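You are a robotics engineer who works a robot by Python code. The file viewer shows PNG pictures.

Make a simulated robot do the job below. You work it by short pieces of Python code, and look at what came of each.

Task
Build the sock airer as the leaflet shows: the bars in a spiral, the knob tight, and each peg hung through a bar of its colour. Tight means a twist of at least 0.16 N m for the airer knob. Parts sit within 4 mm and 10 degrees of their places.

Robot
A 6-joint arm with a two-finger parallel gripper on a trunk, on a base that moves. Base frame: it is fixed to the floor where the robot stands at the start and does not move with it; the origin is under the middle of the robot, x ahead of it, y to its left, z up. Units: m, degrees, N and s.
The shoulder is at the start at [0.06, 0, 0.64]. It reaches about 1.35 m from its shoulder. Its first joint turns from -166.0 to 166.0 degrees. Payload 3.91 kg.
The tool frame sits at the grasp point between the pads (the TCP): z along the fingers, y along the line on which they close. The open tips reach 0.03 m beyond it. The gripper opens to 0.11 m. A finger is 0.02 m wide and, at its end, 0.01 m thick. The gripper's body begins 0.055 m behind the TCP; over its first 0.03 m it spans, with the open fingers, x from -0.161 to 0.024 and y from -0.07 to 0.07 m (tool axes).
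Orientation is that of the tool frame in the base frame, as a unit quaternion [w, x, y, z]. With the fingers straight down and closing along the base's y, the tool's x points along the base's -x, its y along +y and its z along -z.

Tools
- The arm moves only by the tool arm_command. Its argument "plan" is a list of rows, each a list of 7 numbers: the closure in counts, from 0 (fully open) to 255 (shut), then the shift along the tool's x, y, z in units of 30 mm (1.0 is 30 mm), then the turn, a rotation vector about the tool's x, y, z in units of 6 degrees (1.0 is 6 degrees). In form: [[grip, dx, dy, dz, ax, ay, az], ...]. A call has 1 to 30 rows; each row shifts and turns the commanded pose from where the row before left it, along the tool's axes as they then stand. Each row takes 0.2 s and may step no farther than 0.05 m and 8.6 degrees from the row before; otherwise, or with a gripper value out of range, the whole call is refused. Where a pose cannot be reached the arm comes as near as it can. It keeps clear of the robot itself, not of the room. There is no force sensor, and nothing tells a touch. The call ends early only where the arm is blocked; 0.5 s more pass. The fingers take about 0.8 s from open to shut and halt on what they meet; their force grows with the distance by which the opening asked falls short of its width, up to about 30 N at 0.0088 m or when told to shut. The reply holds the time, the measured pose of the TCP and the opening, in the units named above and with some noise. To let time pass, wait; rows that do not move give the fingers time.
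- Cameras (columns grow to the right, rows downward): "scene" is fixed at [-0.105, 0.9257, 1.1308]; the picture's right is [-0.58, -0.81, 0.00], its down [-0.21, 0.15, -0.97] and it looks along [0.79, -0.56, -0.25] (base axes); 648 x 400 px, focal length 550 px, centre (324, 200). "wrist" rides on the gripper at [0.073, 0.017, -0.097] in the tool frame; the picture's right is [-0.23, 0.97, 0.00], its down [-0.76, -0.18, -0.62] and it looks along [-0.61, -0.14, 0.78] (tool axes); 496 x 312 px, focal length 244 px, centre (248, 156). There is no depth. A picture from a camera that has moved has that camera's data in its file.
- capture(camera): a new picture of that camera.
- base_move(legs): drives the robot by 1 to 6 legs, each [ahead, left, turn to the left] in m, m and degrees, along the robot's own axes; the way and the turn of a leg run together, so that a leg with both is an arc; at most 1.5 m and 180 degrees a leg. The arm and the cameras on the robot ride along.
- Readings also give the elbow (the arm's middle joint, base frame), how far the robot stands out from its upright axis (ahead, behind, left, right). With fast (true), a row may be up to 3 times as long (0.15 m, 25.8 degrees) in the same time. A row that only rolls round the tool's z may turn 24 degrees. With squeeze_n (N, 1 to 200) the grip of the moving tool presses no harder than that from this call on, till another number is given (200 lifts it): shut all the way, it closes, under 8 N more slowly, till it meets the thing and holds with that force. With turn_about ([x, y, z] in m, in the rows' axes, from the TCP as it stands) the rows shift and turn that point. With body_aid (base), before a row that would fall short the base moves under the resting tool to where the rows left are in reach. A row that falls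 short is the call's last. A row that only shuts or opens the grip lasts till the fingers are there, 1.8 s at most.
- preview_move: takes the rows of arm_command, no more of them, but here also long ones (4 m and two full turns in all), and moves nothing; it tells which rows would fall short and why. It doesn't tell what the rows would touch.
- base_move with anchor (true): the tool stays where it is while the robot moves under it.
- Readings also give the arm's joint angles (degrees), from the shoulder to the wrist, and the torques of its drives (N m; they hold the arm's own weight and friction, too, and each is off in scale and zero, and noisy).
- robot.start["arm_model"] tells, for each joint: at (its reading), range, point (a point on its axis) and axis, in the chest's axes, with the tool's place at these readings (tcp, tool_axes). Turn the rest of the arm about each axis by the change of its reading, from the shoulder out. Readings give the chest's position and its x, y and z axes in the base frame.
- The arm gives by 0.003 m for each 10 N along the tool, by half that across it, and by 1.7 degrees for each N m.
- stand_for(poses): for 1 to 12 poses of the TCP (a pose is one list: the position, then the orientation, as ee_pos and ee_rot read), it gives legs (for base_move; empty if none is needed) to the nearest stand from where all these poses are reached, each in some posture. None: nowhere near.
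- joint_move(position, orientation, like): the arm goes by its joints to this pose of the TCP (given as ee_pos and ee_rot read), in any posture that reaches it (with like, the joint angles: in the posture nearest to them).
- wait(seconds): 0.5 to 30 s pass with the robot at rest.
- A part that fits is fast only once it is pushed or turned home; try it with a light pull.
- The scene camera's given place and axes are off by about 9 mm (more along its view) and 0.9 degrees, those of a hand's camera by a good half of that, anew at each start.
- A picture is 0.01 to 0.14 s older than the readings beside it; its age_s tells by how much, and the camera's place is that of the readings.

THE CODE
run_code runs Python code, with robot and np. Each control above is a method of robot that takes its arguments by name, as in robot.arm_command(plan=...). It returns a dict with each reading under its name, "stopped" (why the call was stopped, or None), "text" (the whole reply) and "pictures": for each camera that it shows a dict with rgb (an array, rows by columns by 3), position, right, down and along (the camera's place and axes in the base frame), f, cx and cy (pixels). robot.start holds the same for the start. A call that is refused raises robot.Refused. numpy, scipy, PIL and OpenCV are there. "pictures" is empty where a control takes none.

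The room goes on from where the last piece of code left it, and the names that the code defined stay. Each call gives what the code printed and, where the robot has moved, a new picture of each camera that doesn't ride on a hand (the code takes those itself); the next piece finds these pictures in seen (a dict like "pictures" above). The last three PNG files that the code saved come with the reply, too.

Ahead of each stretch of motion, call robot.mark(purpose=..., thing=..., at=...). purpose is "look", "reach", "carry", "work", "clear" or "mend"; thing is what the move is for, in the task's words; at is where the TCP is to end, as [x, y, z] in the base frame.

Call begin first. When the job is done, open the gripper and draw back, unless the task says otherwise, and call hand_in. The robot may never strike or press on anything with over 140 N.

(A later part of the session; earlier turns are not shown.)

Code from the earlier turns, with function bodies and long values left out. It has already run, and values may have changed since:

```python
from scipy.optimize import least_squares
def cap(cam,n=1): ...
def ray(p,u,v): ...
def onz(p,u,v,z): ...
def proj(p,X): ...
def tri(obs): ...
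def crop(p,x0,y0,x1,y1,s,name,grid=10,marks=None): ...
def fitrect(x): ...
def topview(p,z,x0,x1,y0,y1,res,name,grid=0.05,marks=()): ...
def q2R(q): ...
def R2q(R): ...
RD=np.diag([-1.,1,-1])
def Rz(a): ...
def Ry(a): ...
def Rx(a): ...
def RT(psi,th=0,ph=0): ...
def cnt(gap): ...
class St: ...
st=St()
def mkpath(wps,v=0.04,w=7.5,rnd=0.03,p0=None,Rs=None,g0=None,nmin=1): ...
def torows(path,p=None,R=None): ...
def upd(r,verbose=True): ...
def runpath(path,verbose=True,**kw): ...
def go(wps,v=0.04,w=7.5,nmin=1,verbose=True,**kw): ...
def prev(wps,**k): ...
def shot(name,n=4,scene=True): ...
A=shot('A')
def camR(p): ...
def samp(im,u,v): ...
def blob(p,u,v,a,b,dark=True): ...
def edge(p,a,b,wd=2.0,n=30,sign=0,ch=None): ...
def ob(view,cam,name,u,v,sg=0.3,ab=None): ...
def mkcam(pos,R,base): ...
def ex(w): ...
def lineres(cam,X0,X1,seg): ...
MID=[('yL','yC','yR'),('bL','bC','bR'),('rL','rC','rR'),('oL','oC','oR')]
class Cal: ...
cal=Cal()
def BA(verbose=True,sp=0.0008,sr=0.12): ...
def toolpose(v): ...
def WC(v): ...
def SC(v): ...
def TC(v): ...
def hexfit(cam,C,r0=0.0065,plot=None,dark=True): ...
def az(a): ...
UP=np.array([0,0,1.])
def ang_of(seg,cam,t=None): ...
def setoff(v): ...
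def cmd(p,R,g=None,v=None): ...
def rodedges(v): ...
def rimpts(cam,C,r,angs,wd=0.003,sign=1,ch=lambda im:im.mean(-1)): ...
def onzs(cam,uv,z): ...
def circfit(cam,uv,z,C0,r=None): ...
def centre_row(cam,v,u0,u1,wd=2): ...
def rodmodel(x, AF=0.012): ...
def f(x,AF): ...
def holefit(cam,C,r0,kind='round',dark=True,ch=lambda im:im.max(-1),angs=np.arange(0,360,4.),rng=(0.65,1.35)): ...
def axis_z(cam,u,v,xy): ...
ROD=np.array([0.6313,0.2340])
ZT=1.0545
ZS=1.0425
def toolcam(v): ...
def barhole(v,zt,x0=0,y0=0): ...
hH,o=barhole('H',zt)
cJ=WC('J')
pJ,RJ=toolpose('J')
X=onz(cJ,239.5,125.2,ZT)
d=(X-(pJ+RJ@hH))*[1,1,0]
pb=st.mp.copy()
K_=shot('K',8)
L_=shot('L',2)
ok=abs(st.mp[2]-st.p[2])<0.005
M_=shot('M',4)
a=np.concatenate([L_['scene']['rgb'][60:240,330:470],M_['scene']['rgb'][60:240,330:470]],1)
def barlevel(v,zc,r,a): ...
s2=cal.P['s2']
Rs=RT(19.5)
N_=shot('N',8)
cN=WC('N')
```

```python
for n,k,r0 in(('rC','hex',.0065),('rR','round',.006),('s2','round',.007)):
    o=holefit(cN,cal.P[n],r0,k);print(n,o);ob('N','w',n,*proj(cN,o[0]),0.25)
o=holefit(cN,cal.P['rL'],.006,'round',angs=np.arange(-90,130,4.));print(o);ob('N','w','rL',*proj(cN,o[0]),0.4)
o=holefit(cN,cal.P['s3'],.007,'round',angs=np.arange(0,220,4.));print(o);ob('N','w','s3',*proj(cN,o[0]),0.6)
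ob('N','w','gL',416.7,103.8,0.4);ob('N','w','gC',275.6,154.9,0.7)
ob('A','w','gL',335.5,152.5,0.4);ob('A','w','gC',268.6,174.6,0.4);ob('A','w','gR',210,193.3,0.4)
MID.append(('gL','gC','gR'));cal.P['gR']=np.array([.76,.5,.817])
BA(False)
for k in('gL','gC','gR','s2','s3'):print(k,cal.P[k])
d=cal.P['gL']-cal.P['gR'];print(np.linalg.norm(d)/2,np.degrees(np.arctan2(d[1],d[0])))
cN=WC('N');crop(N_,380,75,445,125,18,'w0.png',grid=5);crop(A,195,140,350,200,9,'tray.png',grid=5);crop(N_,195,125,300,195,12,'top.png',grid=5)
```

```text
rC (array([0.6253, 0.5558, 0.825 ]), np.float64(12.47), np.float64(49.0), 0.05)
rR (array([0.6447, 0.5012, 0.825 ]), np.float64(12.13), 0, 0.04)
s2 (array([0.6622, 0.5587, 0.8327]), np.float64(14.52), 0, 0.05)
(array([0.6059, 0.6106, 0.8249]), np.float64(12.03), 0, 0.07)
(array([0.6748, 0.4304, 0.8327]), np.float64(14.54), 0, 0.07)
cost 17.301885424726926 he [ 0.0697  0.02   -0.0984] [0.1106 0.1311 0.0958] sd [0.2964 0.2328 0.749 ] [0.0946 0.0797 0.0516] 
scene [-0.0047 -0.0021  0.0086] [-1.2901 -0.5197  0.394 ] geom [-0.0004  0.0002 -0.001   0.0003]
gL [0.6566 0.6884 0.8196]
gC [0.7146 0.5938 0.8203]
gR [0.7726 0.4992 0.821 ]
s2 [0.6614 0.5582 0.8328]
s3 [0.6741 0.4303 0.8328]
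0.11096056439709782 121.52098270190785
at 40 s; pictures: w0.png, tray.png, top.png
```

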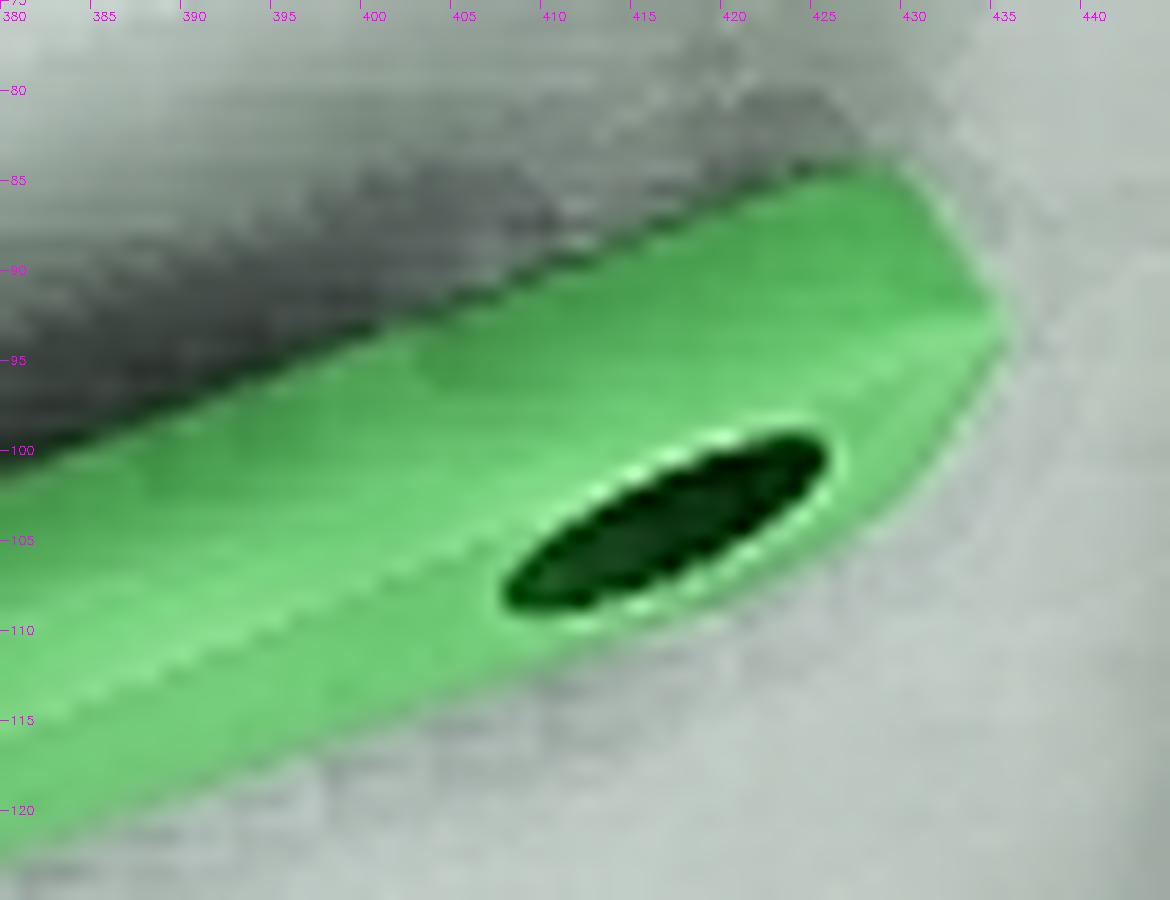

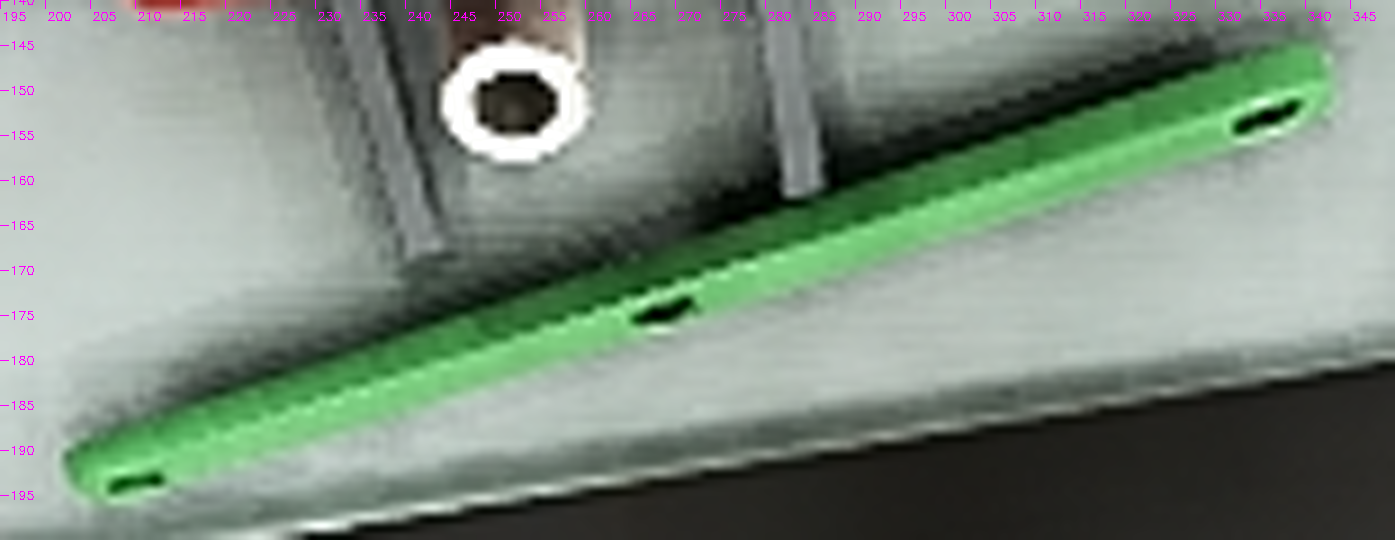

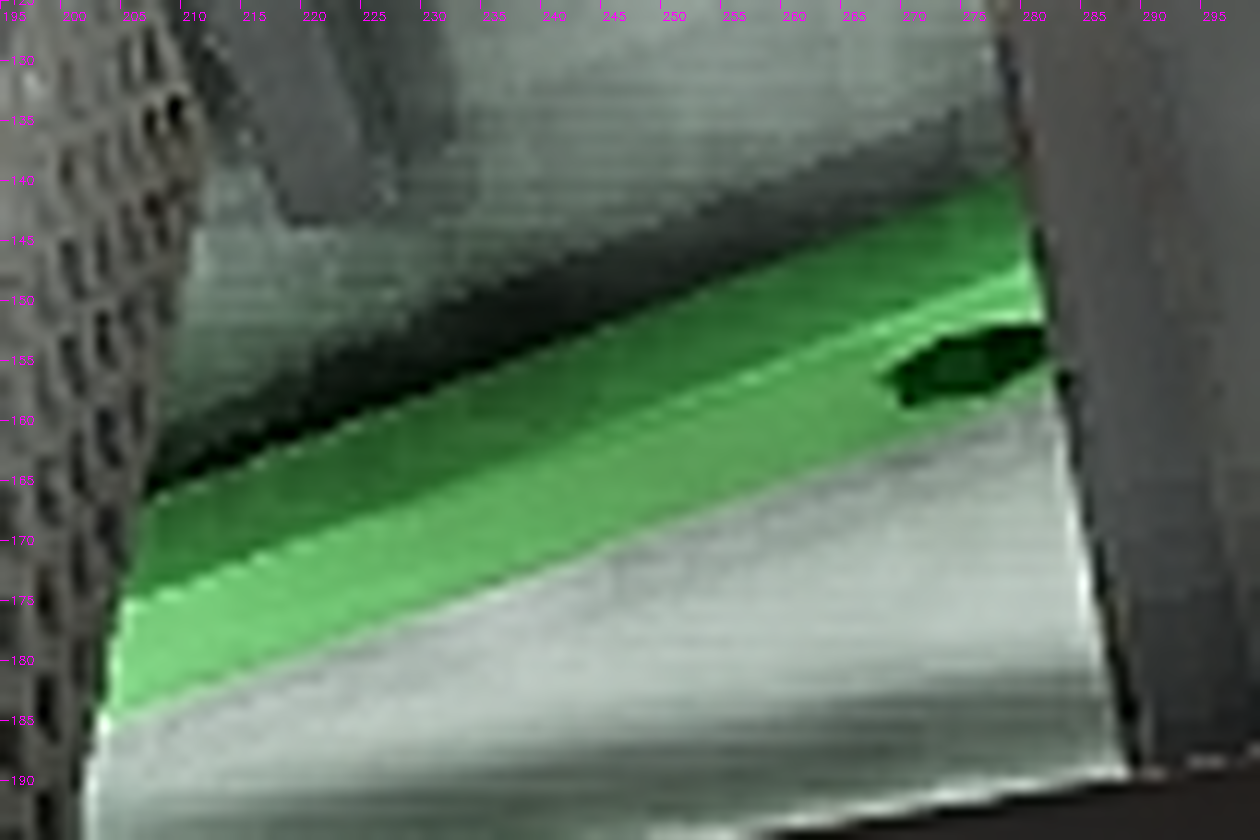

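```python
setoff('N');s2=cal.P['s2'];print(st.dp)
robot.mark(purpose='reach',thing='spacer',at=[s2[0],s2[1],0.8495])
st.dp=st.dp*0.7+0.3*np.array([0.0005,-0.0012,0.002])
go([cmd([s2[0],s2[1],0.8495],Rs,cnt(0.036))],v=0.015)
runpath([(st.p,st.R,255)])
O_=shot('O',4)
zt=toolpose('O')[0][2]-0.8328
hs=holefit(toolcam('O'),[0,0,-zt],0.0072,'round');print(zt,hs);hS=RD@hs[0]
robot.mark(purpose='carry',thing='spacer',at=[ROD[0],ROD[1],1.008])
st.dp=np.array([-0.001,-0.003,0.002]);st.dR=np.eye(3)
Rs2=RT(30)
tg=np.r_[ROD+[0.0004,0.0002],ZT+0.028+0.006]-Rs2@hS
if 0.02<st.last['finger_gap']<0.026:
    go([(st.p+[0,0,0.045],None,255,0.025),cmd([0.645,0.36,1.11],Rs2),cmd(tg+[0,0,0.018],Rs2),cmd(tg,Rs2,None,0.012)])
P_=shot('P',8);cP=WC('P');pP,RP=toolpose('P');print('hole',pP+RP@hS)
crop(P_,190,40,300,160,8,'w0.png',grid=10,marks=proj(cP,np.array([[*ROD,ZT],[*ROD,ZS],[*ROD,1.0],[*ROD,0.898],pP+RP@hS])))
crop(P_['scene'],360,50,440,130,10,'top.png',grid=5,marks=proj(SC('P'),np.array([[*ROD,ZT],pP+RP@hS,pP+RP@hS-[0,0,.028]])))
```

```text
[-0.0001 -0.0008  0.0022]
t 41.6 pos [0.662  0.5573 0.8508] err mm [ 0.7 -1.8  3.4] deg [ 0.1  -0.14 -0.04] gap 0.0355 stop None 
   q [-42.8, 23.2, 0.0, 82.9, 0.0, 73.4, 23.3] tau [0.73, -50.22, -1.03, -21.63, 0.06, 0.06, 0.11]
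t 42.2 pos [0.662  0.5565 0.8507] err mm [ 0.7 -2.6  3.3] deg [ 0.09 -0.03 -0.04] gap 0.0226 stop None 
   q [-42.8, 23.2, 0.0, 82.9, 0.0, 73.5, 23.3] tau [-0.8, -49.74, -1.4, -22.31, 0.08, 0.15, 0.1]
0.01794487257911148 (array([ 0.0008, -0.0003, -0.0179]), np.float64(14.69), 0, 0.07)
t 45.8 pos [0.6321 0.2345 1.1057] err mm [ 0.2 -2.6  1.3] deg [ 0.25 -0.05 -0.09] gap 0.0226 stop None 
   q [-22.3, 2.4, 0.0, 83.7, 0.2, 93.6, -7.7] tau [0.08, -29.65, -1.28, -21.71, 0.12, 0.0, 0.15]
hole [0.633  0.2344 1.088 ]
at 46 s; pictures: scene, w0.png, top.png
```

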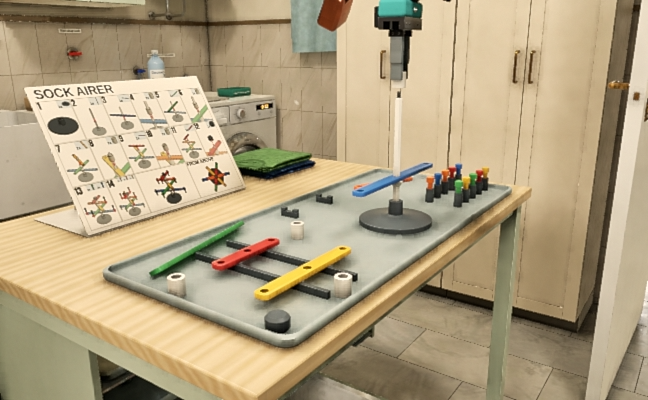

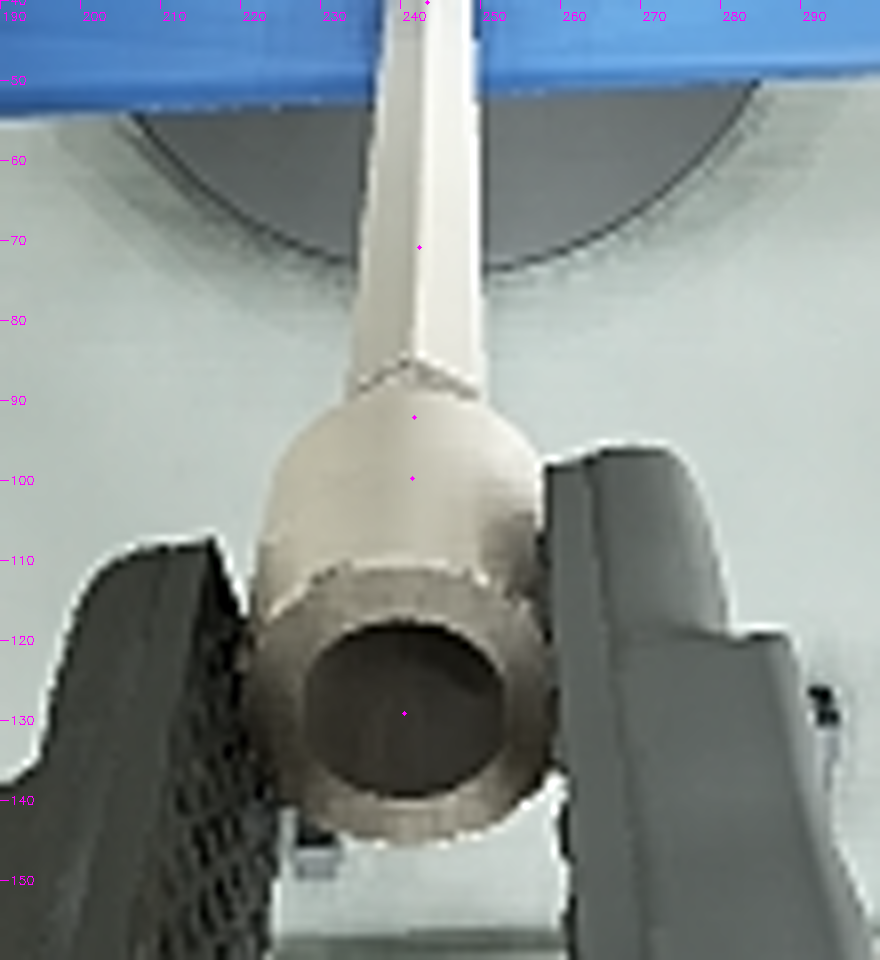

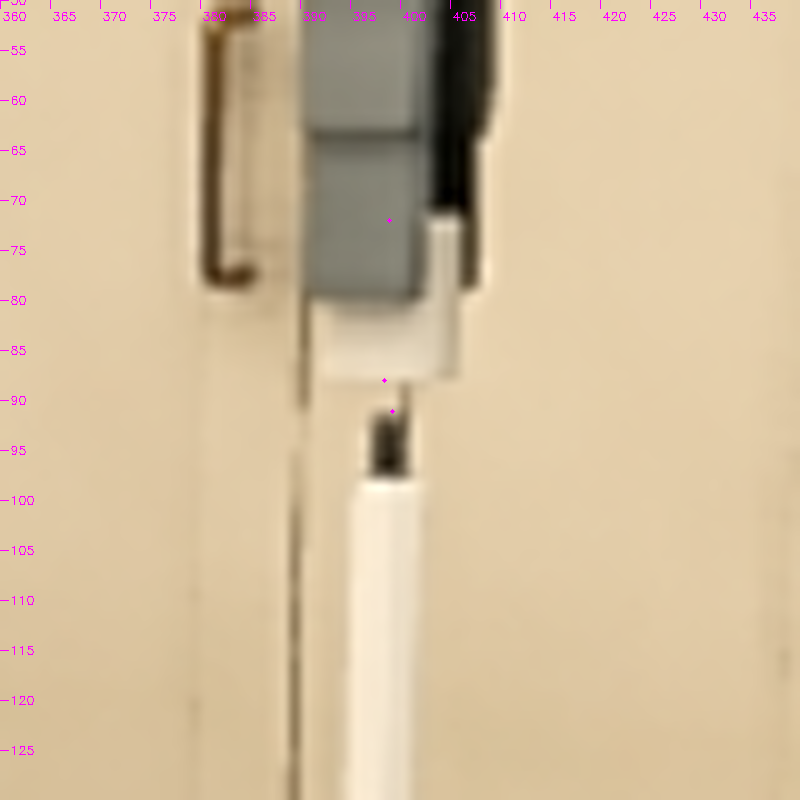

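```python
pb=st.mp.copy()
go([(st.p+[0.0002,0,-0.012],None,255,0.008),(st.p+[0.0002,0,-0.025],None,255,0.004)])
print((st.mp-pb)*1000)
Q_=shot('Q',4)
a=np.concatenate([P_['scene']['rgb'][50:130,360:440],Q_['scene']['rgb'][50:130,360:440]],1);crop(a,0,0,160,80,9,'top.png',grid=10)
crop(Q_,190,40,300,160,7,'w0.png',grid=10)
```

```text
t 47.8 pos [0.6318 0.2372 1.0818] err mm [-0.3  0.1  2.4] deg [ 0.25 -0.05 -0.09] gap 0.0226 stop None 
   q [-22.4, 2.1, 0.0, 86.6, 0.2, 91.0, -7.5] tau [0.8, -29.97, -0.79, -21.8, 0.25, 0.03, 0.1]
[ -0.3   2.7 -23.9]
at 48 s; pictures: scene, top.png, w0.png
```

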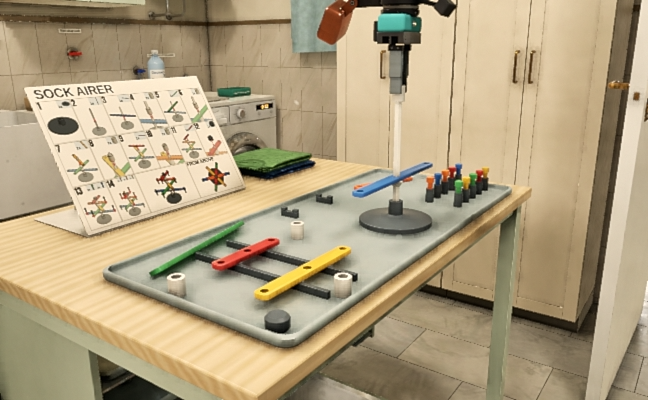

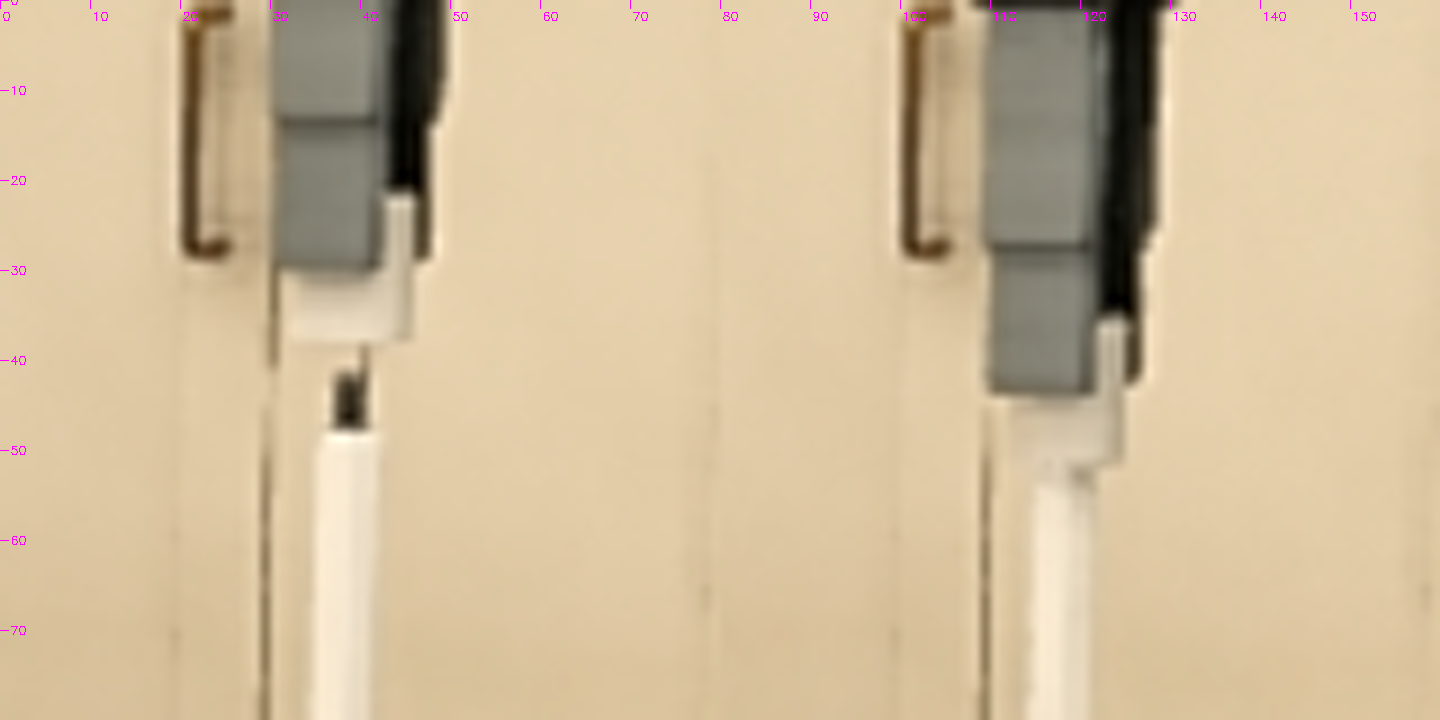

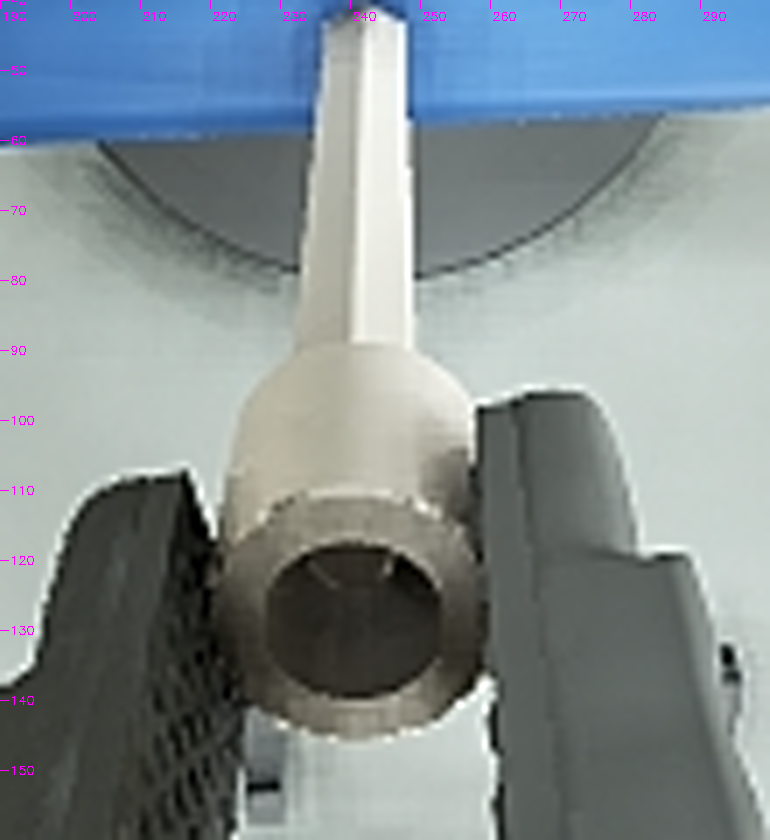

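```python
go([([st.p[0]-0.0002,st.p[1]-0.001,1.0065],None,255,0.018)])
if abs(st.mp[2]-st.p[2])<0.005:
    robot.mark(purpose='clear',thing='spacer',at=list(st.mp))
    runpath([(st.p,st.R,cnt(0.045))],False)
    R_=shot('R',4)
    gC=cal.P['gC'];Rgn=RT(121.5);ng=az(31.5)
    st.dp=np.array([0,-0.0015,0.0025]);st.dR=np.eye(3)
    robot.mark(purpose='reach',thing='green bar',at=[gC[0],gC[1],0.836])
    q=gC-0.002*ng
    go([(st.p+0.035*az(30)+[0,0,0.012],None,None,0.02),(st.p+0.06*az(45)+[0,0,0.025],RT(36),None,0.03),cmd([0.70,0.52,0.97],RT(105)),cmd([q[0],q[1],0.905],Rgn),cmd([q[0],q[1],0.878],Rgn,None,0.02)])
T_=shot('T',8);cT=WC('T')
crop(T_,60,0,440,220,4,'w0.png',grid=10,marks=proj(cT,np.array([cal.P[k] for k in('gC','gL','gR','rC','rL','rR','s4')])))
crop(T_['scene'],340,80,460,240,6,'top.png',grid=10)
```

```text
t 49.3 pos [0.6313 0.2349 1.0091] err mm [-0.6 -1.2  2.6] deg [ 0.25 -0.05 -0.09] gap 0.0226 stop None 
   q [-22.3, 1.8, 0.0, 94.6, 0.2, 83.4, -7.7] tau [0.49, -30.03, -1.53, -21.54, 0.15, -0.01, 0.06]
t 54.0 pos [0.7125 0.5917 0.8773] err mm [-0.4 -2.6  1.8] deg [0.   0.   0.09] gap 0.0448 stop None 
   q [-42.3, 29.2, 0.0, 70.6, -0.2, 80.0, -79.4] tau [1.29, -55.57, -0.9, -21.99, 0.19, 0.22, 0.24]
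at 54 s; pictures: scene, w0.png, top.png
```

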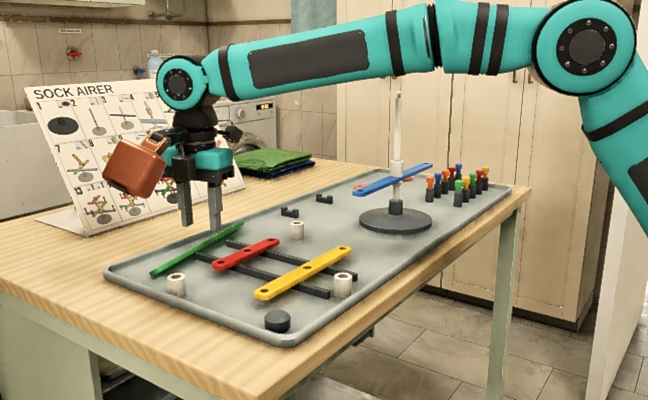

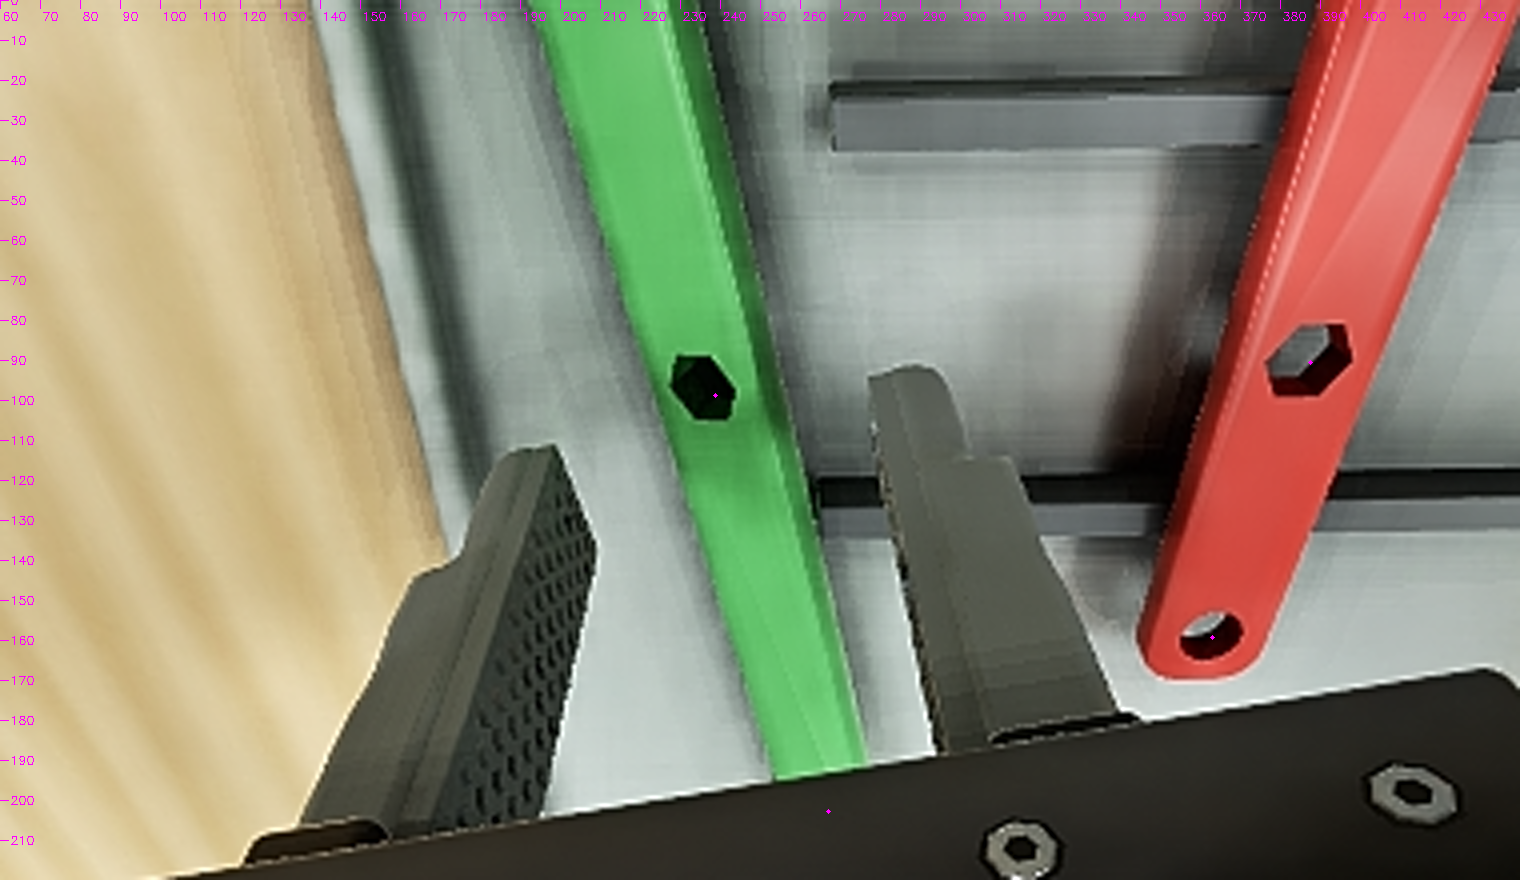

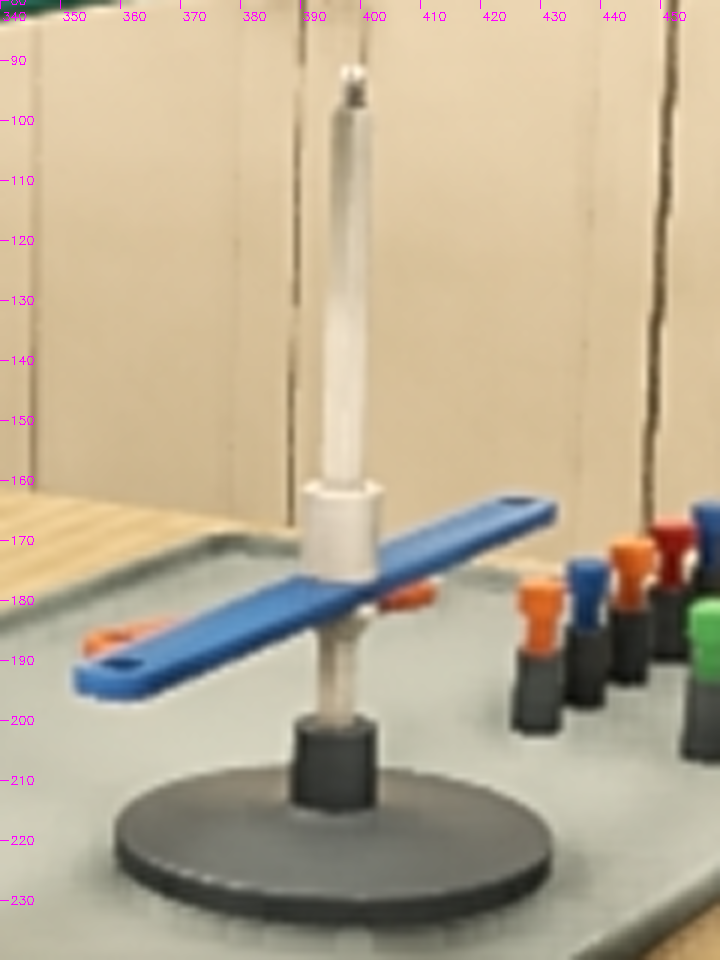

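```python
for n,k,r0 in(('rC','hex',.0065),('rL','round',.006)):
    o=holefit(cT,cal.P[n],r0,k);print(n,o);ob('T','w',n,*proj(cT,o[0]),0.25)
print(ob('T','w','gC',235.7,97,0.3,(8,8)))
BA(False)
for k in('gL','gC','gR'):print(k,cal.P[k])
d=cal.P['gL']-cal.P['gR'];aG=np.degrees(np.arctan2(d[1],d[0]));print(np.linalg.norm(d)/2,aG)
cT=WC('T');gC=cal.P['gC'];n0=az(19.5)
for px in((153,10),(172,100),(162,10),(181,100),(136,5),(171,138)):
    print(px,[round(float(onz(cT,*px,z)@n0),4) for z in(0.804,0.814)])
print('gR',cal.P['gR']@n0,'rail ends',[((onz(cT,*px,0.817)-gC)@az(aG),(onz(cT,*px,0.817)-gC)@az(aG-90)) for px in((268,24.5),(268,37.5),(264,126.5),(265,134))])
# roll from the three long edges
eg=[edge(T_,(196.5,10),(252,185),3,50,ch=lambda im:im[...,1]-im[...,0]),edge(T_,(228.5,10),(268.5,185),2.5,50),edge(T_,(237,10),(276,185),3,50,ch=lambda im:im[...,1]-im[...,0])]
def f(x):
    a=x[0];u=az(x[1]);n=az(x[1]-90);w=n*np.cos(a)-UP*np.sin(a);t=n*np.sin(a)+UP*np.cos(a)
    return np.concatenate([lineres(cT,gC+o,gC+o+0.05*u,e) for o,e in zip((0.012*w,-0.012*w,-0.012*w-0.008*t),eg)])
q=least_squares(f,[0.5,121]);print(np.degrees(q.x[0]),q.x[1],q.fun,'floor',gC[2]-0.012*np.sin(q.x[0])-0.008*np.cos(q.x[0]))
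print(tri([(SC('start'),343,297.3),(WC('start'),238,163.5)]))
```

```text
rC (array([0.6249, 0.5552, 0.8249]), np.float64(12.34), np.float64(49.2), 0.05)
rL (array([0.6052, 0.61  , 0.8249]), np.float64(11.56), 0, 0.17)
(235.71, 97.07)
cost 19.723430934537802 he [ 0.0697  0.02   -0.0984] [0.1216 0.1212 0.0974] sd [0.2861 0.2315 0.7377] [0.0911 0.0783 0.0509] 
scene [-0.0048 -0.002   0.0087] [-1.2923 -0.5175  0.3899] geom [-0.0004  0.0002 -0.0011  0.0003]
gL [0.6571 0.6892 0.8185]
gC [0.7165 0.5942 0.8181]
gR [0.7759 0.4991 0.8178]
0.11207483895608102 121.99400740430947
(153, 10) [0.9224, 0.919]
(172, 100) [0.9231, 0.9197]
(162, 10) [0.9169, 0.9138]
(181, 100) [0.9163, 0.9133]
(136, 5) [0.9319, 0.928]
(171, 138) [0.9312, 0.9274]
gR 0.8980152086982915 rail ends [(np.float64(-0.03885309505017582), np.float64(-0.029983904766077995)), (np.float64(-0.031977878242800635), np.float64(-0.02871085539815716)), (np.float64(0.02857052847910114), np.float64(-0.014416777373753032)), (np.float64(0.035402723487606015), np.float64(-0.013869922227623585))]
32.50109926404501 121.64456952808835 [-0.356  -0.2852 -0.5776 -0.2327  1.5074  0.956 ] floor 0.8049550624875186
(array([0.435 , 0.5069, 0.8033]), [array([1.6, 0.9]), array([0.8, 0.8])])
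at 54 s; pictures: none, as the robot has not moved
```

```python
setoff('T');st.dp=st.dp*0.7+0.3*np.array([0.0005,-0.0012,0.0025]);print(st.dp)
ng=az(31.7);Rgn=RT(119)
def gp(s_,z): return np.r_[(gC+s_*ng)[:2],z]
robot.mark(purpose='reach',thing='green bar',at=list(gp(-0.001,0.839)))
st.g=cnt(0.039)
go([cmd(gp(-0.001,0.839),Rgn)],v=0.014)
robot.mark(purpose='work',thing='green bar',at=list(gp(0.002,0.837)))
st.g=cnt(0.031);p1=mkpath([cmd(gp(0.0095,0.839),Rgn)],v=0.004)
p2=mkpath([cmd(gp(0.002,0.8375),Rgn)],v=0.005,p0=p1[-1][0],Rs=p1[-1][1],g0=cnt(0.039))
runpath(p1+[p1[-1]]+p2)
U_=shot('U',8);cU=WC('U')
crop(U_,100,0,400,220,5,'w0.png',grid=10)
crop(U_['scene'],130,190,290,300,8,'top.png',grid=10)
```

```text
[ 0.     -0.0019  0.0023]
t 55.5 pos [0.7156 0.595  0.8401] err mm [-0.1 -0.5  3.4] deg [-0.07 -0.2   0.24] gap 0.0386 stop None 
   q [-42.3, 29.9, 0.0, 73.4, -0.1, 76.2, -76.7] tau [0.66, -56.13, -1.39, -22.17, 0.27, 0.2, -0.06]
t 57.9 pos [0.7153 0.5966 0.8372] err mm [-2.9 -0.5  2. ] deg [-0.27 -0.08  0.24] gap 0.0386 stop None 
   q [-42.3, 30.2, 0.0, 73.1, -0.1, 76.4, -76.7] tau [0.81, -56.45, -1.13, -21.15, 0.24, 0.19, 0.01]
at 58 s; pictures: scene, w0.png, top.png
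```

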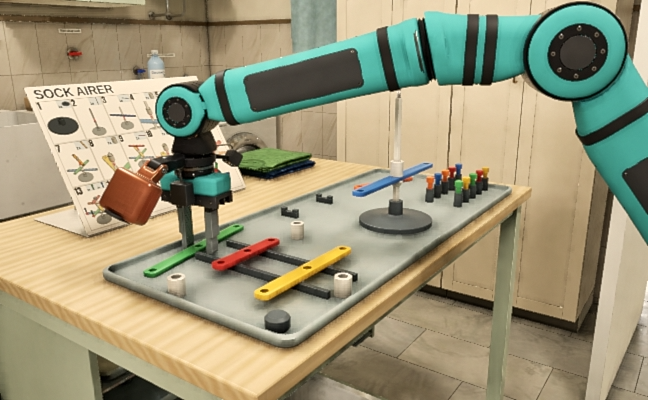

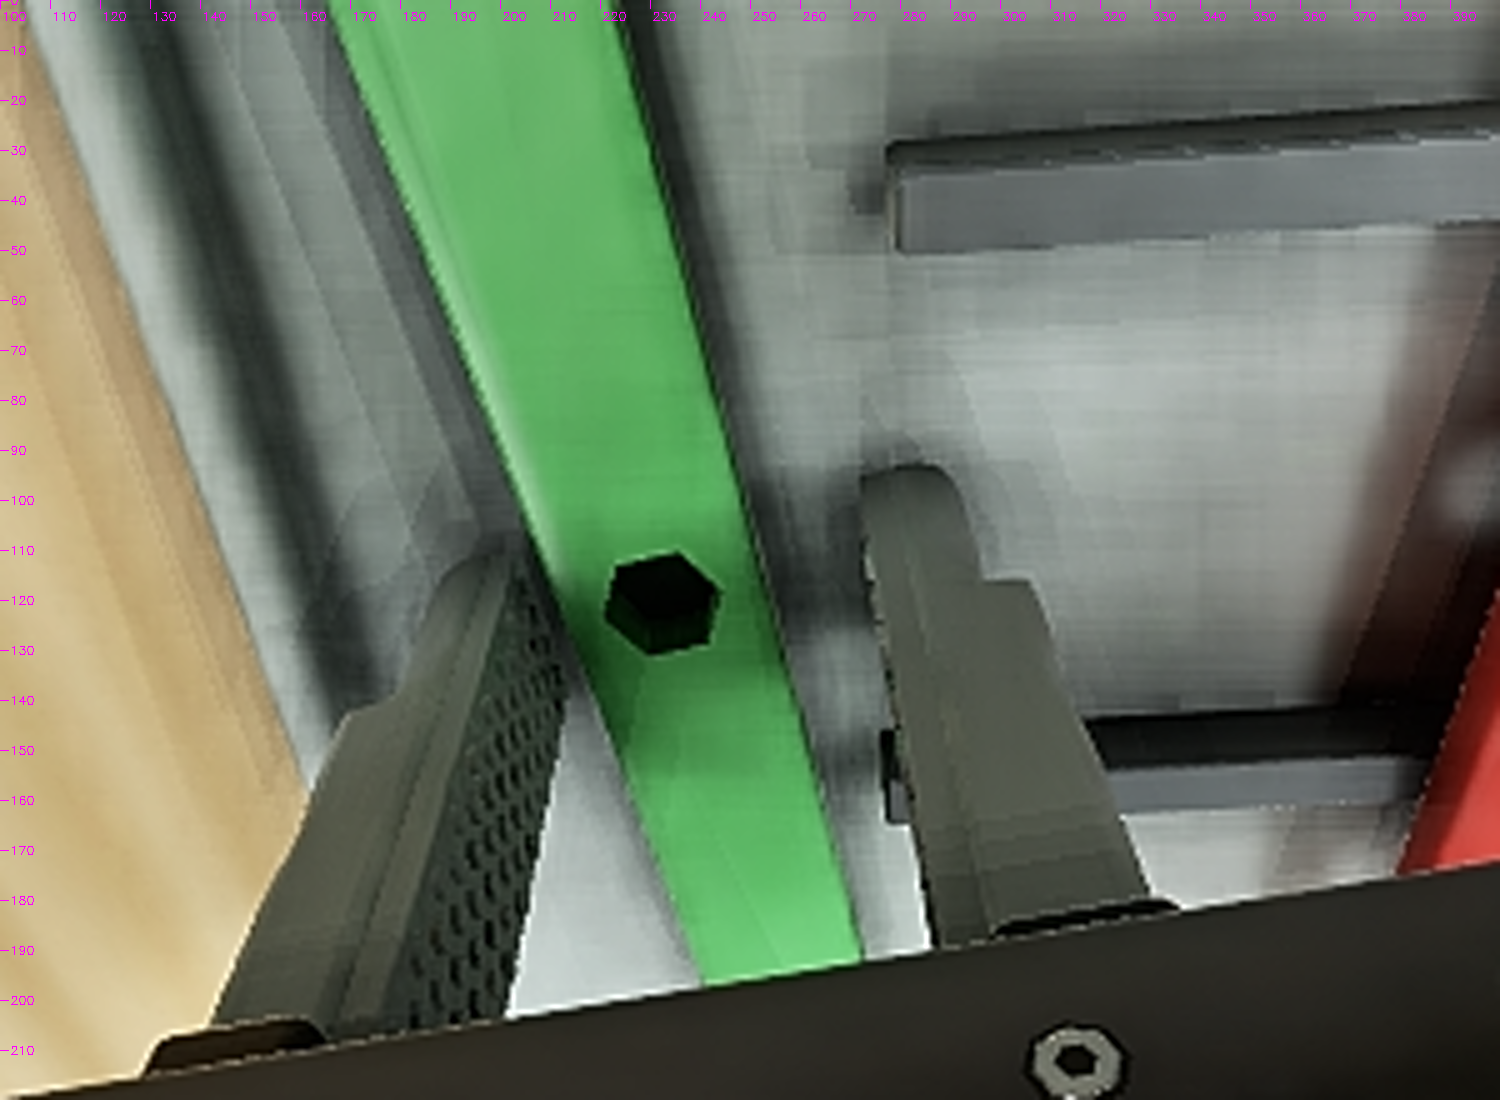

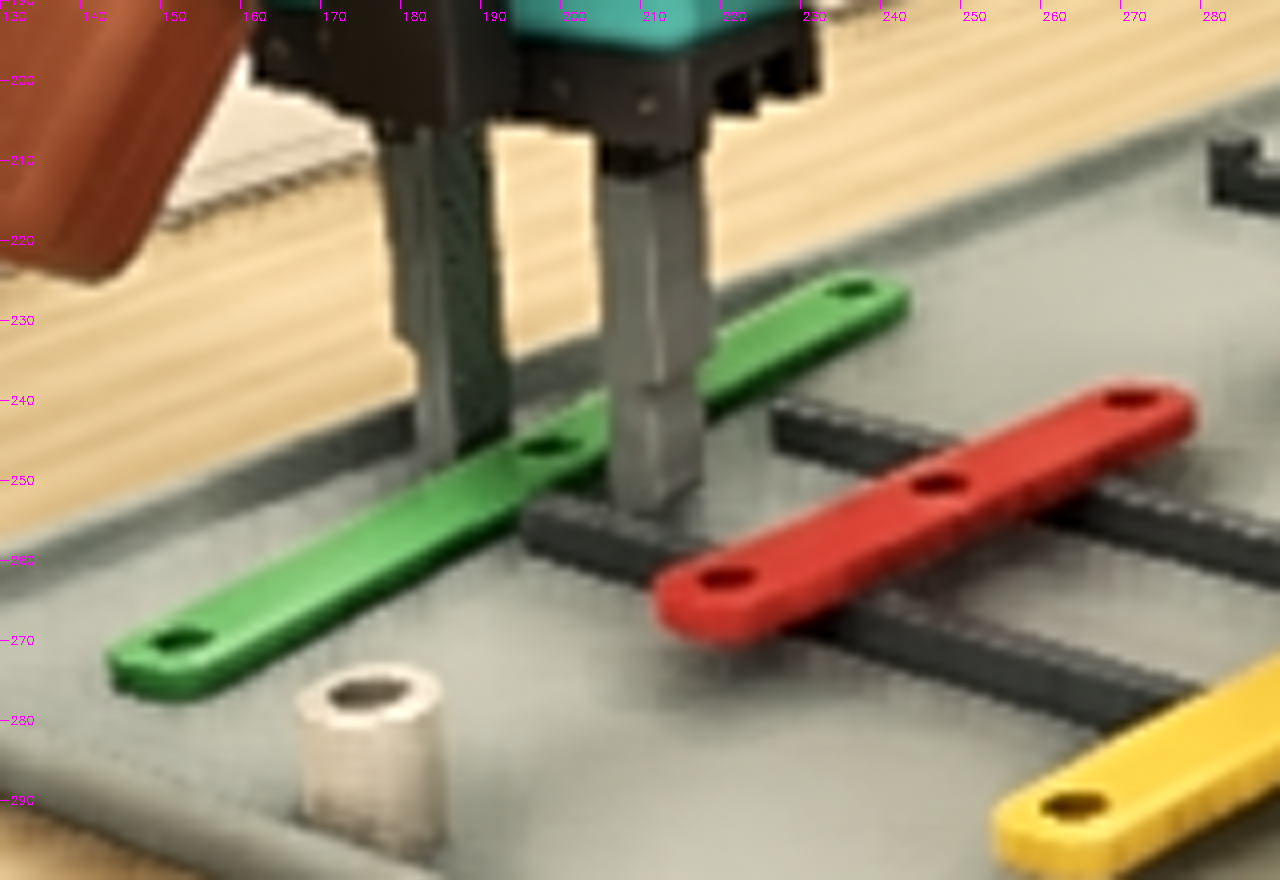

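```python
pU,RU=toolpose('U');sU=SC('U')
u,v=blob(sU,198,245.6,3.3,1.2);X,e=tri([(sU,u,v),(cU,*blob(U_,232.3,120.5,11.5,10))]);print(X,e)
o=holefit(cU,[X[0],X[1],0.8125],0.0065,'hex');print(o)
a_=onz(sU,*blob(sU,152.7,270,3.8,1.5),0.8125);b_=onz(sU,*blob(sU,236,226,2.8,1),0.8125);d=a_-b_;print(a_,b_,np.linalg.norm(d)/2,np.degrees(np.arctan2(d[1],d[0])))
e1=edge(U_,(168,8),(238,190),3,50,ch=lambda im:im[...,1]-im[...,0]);d=onz(cU,*e1[1],0.8125)-onz(cU,*e1[0],0.8125);print(np.degrees(np.arctan2(d[1],d[0])))
aGb=np.degrees(np.arctan2(d[1],d[0]))
setoff('U');st.dp=st.dp*0.6+0.4*np.array([0,-0.0012,0.0025])
robot.mark(purpose='reach',thing='green bar',at=[o[0][0],o[0][1],0.836])
go([cmd([o[0][0],o[0][1],0.8362],RT(aGb))],v=0.004)
runpath([(st.p,st.R,255)])
V_=shot('V',4)
zt=toolpose('V')[0][2]-0.8125;hH,oo=barhole('V',zt);print(hH,oo)
```

```text
[0.7204 0.5973 0.8129] [array([0.3, 0.1]), array([-0.6,  0.7])]
(array([0.7201, 0.5971, 0.8125]), np.float64(12.48), np.float64(0.1), 0.06)
[0.6669 0.6936 0.8125] [0.7771 0.4983 0.8125] 0.11216770322048282 119.42597971428302
119.69901106022628
t 58.5 pos [0.7195 0.5974 0.8368] err mm [-2.3 -0.8  2.8] deg [-0.1  -0.27 -0.02] gap 0.0386 stop None 
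   q [-42.1, 30.4, 0.0, 72.9, 0.0, 76.1, -77.3] tau [0.98, -55.84, -1.04, -21.45, 0.23, 0.44, 0.2]
t 59.1 pos [0.7198 0.5974 0.8368] err mm [-2.  -0.8  2.8] deg [-0.1  -0.27 -0.02] gap 0.0233 stop None 
   q [-42.1, 30.5, 0.0, 72.8, 0.0, 76.2, -77.4] tau [0.55, -55.92, -0.88, -22.22, 0.11, 0.25, 0.12]
[-0.0002 -0.0002  0.0237] (np.float64(12.52), np.float64(0.2), 0.06)
at 59 s; pictures: scene
```

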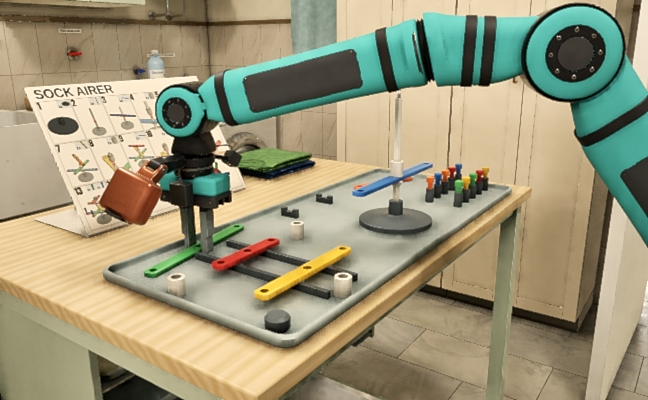

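```python
RODC=np.array([0.6327,0.2364])   # commanded place at which a hole sits on the rod
def bar_over(psi,hH,via):
    R=RT(psi);tg=np.r_[RODC,1.0516]-R@hH
    go([(st.p+[0,0,0.04],None,255,0.025)]+via+[(tg+[0,0,0.04],R,None),(tg+[0,0,0.018],R,None,0.012),(tg,R,None,0.007)])
def show_tip(name):
    w=shot(name,8);c=WC(name);p,R=toolpose(name);H=p+R@hH
    crop(w,222,103,260,140,25,'w0.png',grid=2,marks=proj(c,np.array([H,H+[0,0,0.0015]])))
    crop(w['scene'],330,65,470,130,9,'top.png',grid=5);print(proj(c,H+[0,0,0.0015]))
robot.mark(purpose='carry',thing='green bar',at=[ROD[0],ROD[1],1.009])
bar_over(169.5,hH,[([0.675,0.42,1.10],RT(150),None)])
show_tip('W')
```

```text
t 63.5 pos [0.6332 0.2356 1.0781] err mm [ 0.4 -0.6  2.8] deg [-0.1   0.12 -0.05] gap 0.0233 stop None 
   q [-22.4, 2.3, 0.0, 86.7, 0.0, 91.0, -147.1] tau [0.95, -30.53, -1.18, -21.36, 0.22, 0.32, 0.07]
[240.5886 124.2731]
at 63 s; pictures: scene, w0.png, top.png
```

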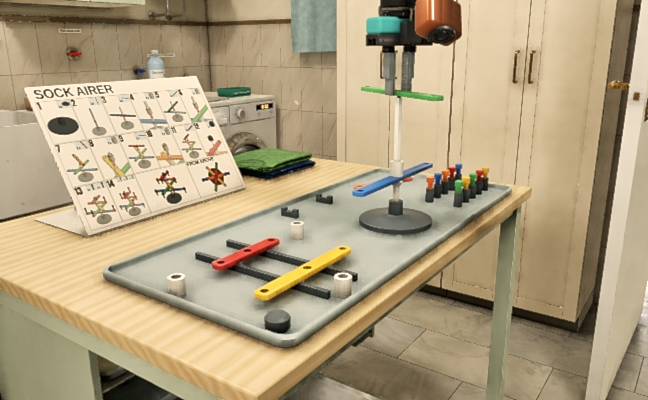

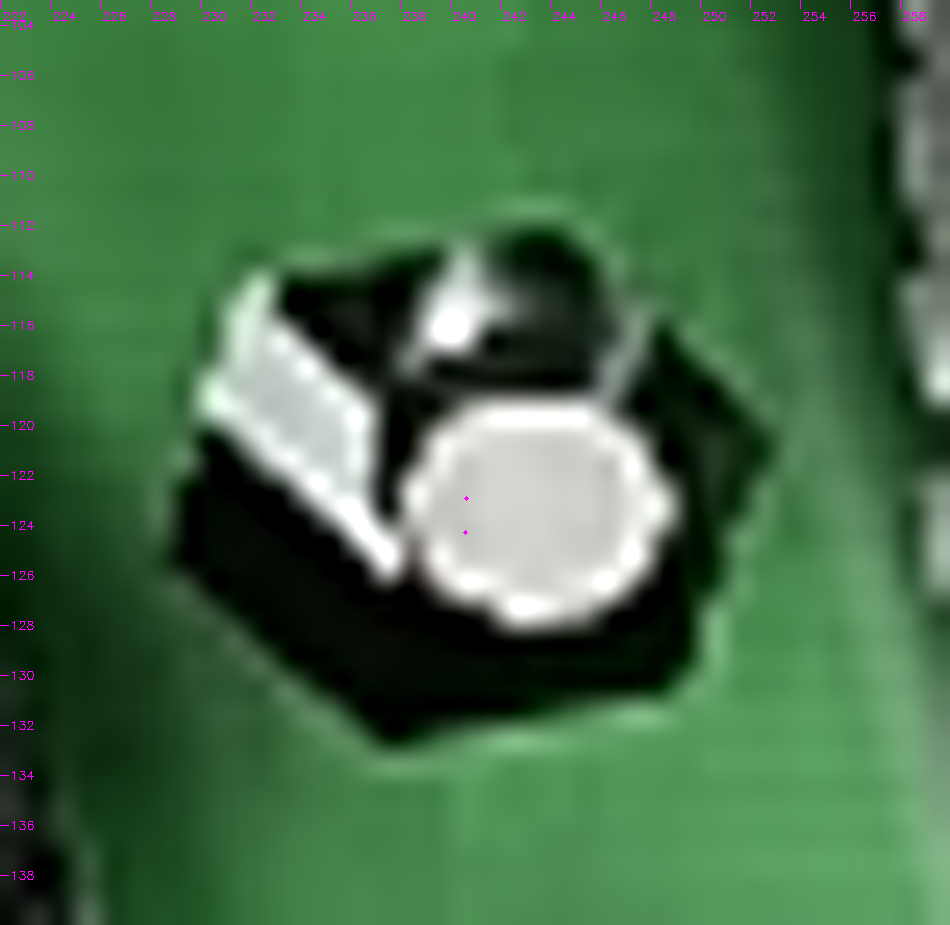

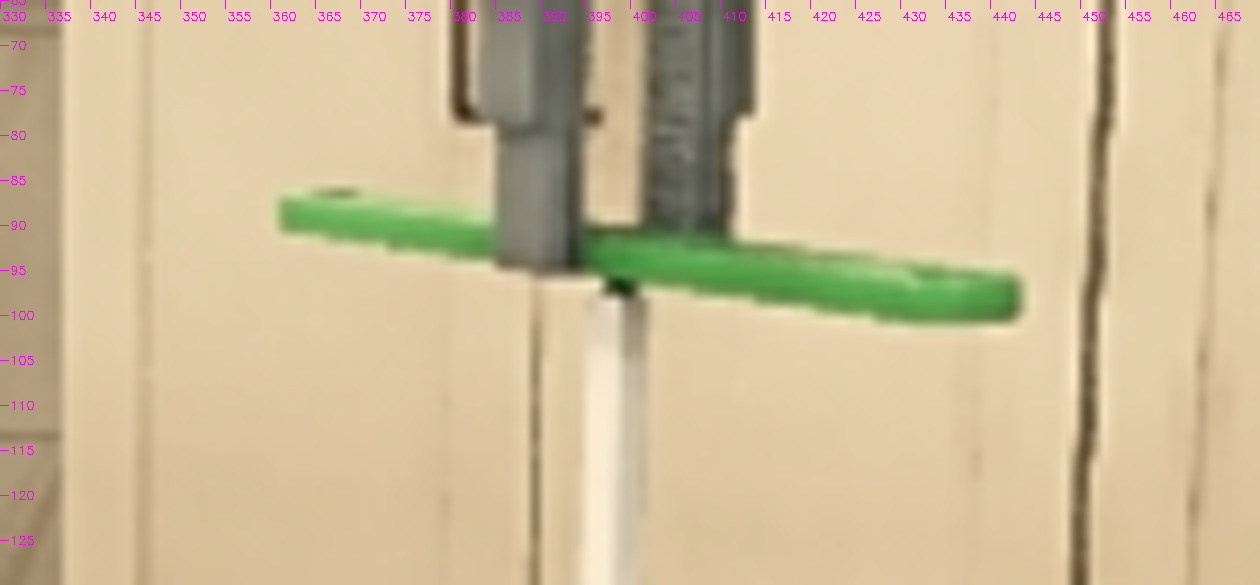

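```python
def tipcorr(name,u,v,dz):
    c=WC(name);p,R=toolpose(name);H=p+R@hH
    return (onz(c,u,v,H[2]+dz)-H)*[1,1,0]
d=tipcorr('W',243.4,123.4,-0.0003);print(d*1000)
pb=st.mp.copy();eb=st.mp[2]-st.p[2]
go([(st.p+d+[0,0,-0.002],None,255,0.002),(st.p+d+[0,0,-0.012],None,255,0.0035)])
print((st.mp-pb)*1000)
X_=shot('X',4);crop(X_,215,100,265,150,14,'w0.png',grid=5);crop(X_['scene'],330,65,470,130,9,'top.png',grid=5)
```

```text
[-1.0986 -1.2458 -0.    ]
t 64.8 pos [0.631  0.2334 1.0671] err mm [-0.7 -1.5  3.8] deg [-0.11  0.01 -0.05] gap 0.0233 stop None 
   q [-22.3, 2.0, 0.0, 88.3, 0.0, 89.7, -147.2] tau [0.3, -30.11, -0.99, -21.28, 0.16, 0.32, 0.11]
[ -2.2  -2.2 -11. ]
at 65 s; pictures: scene, w0.png, top.png
```

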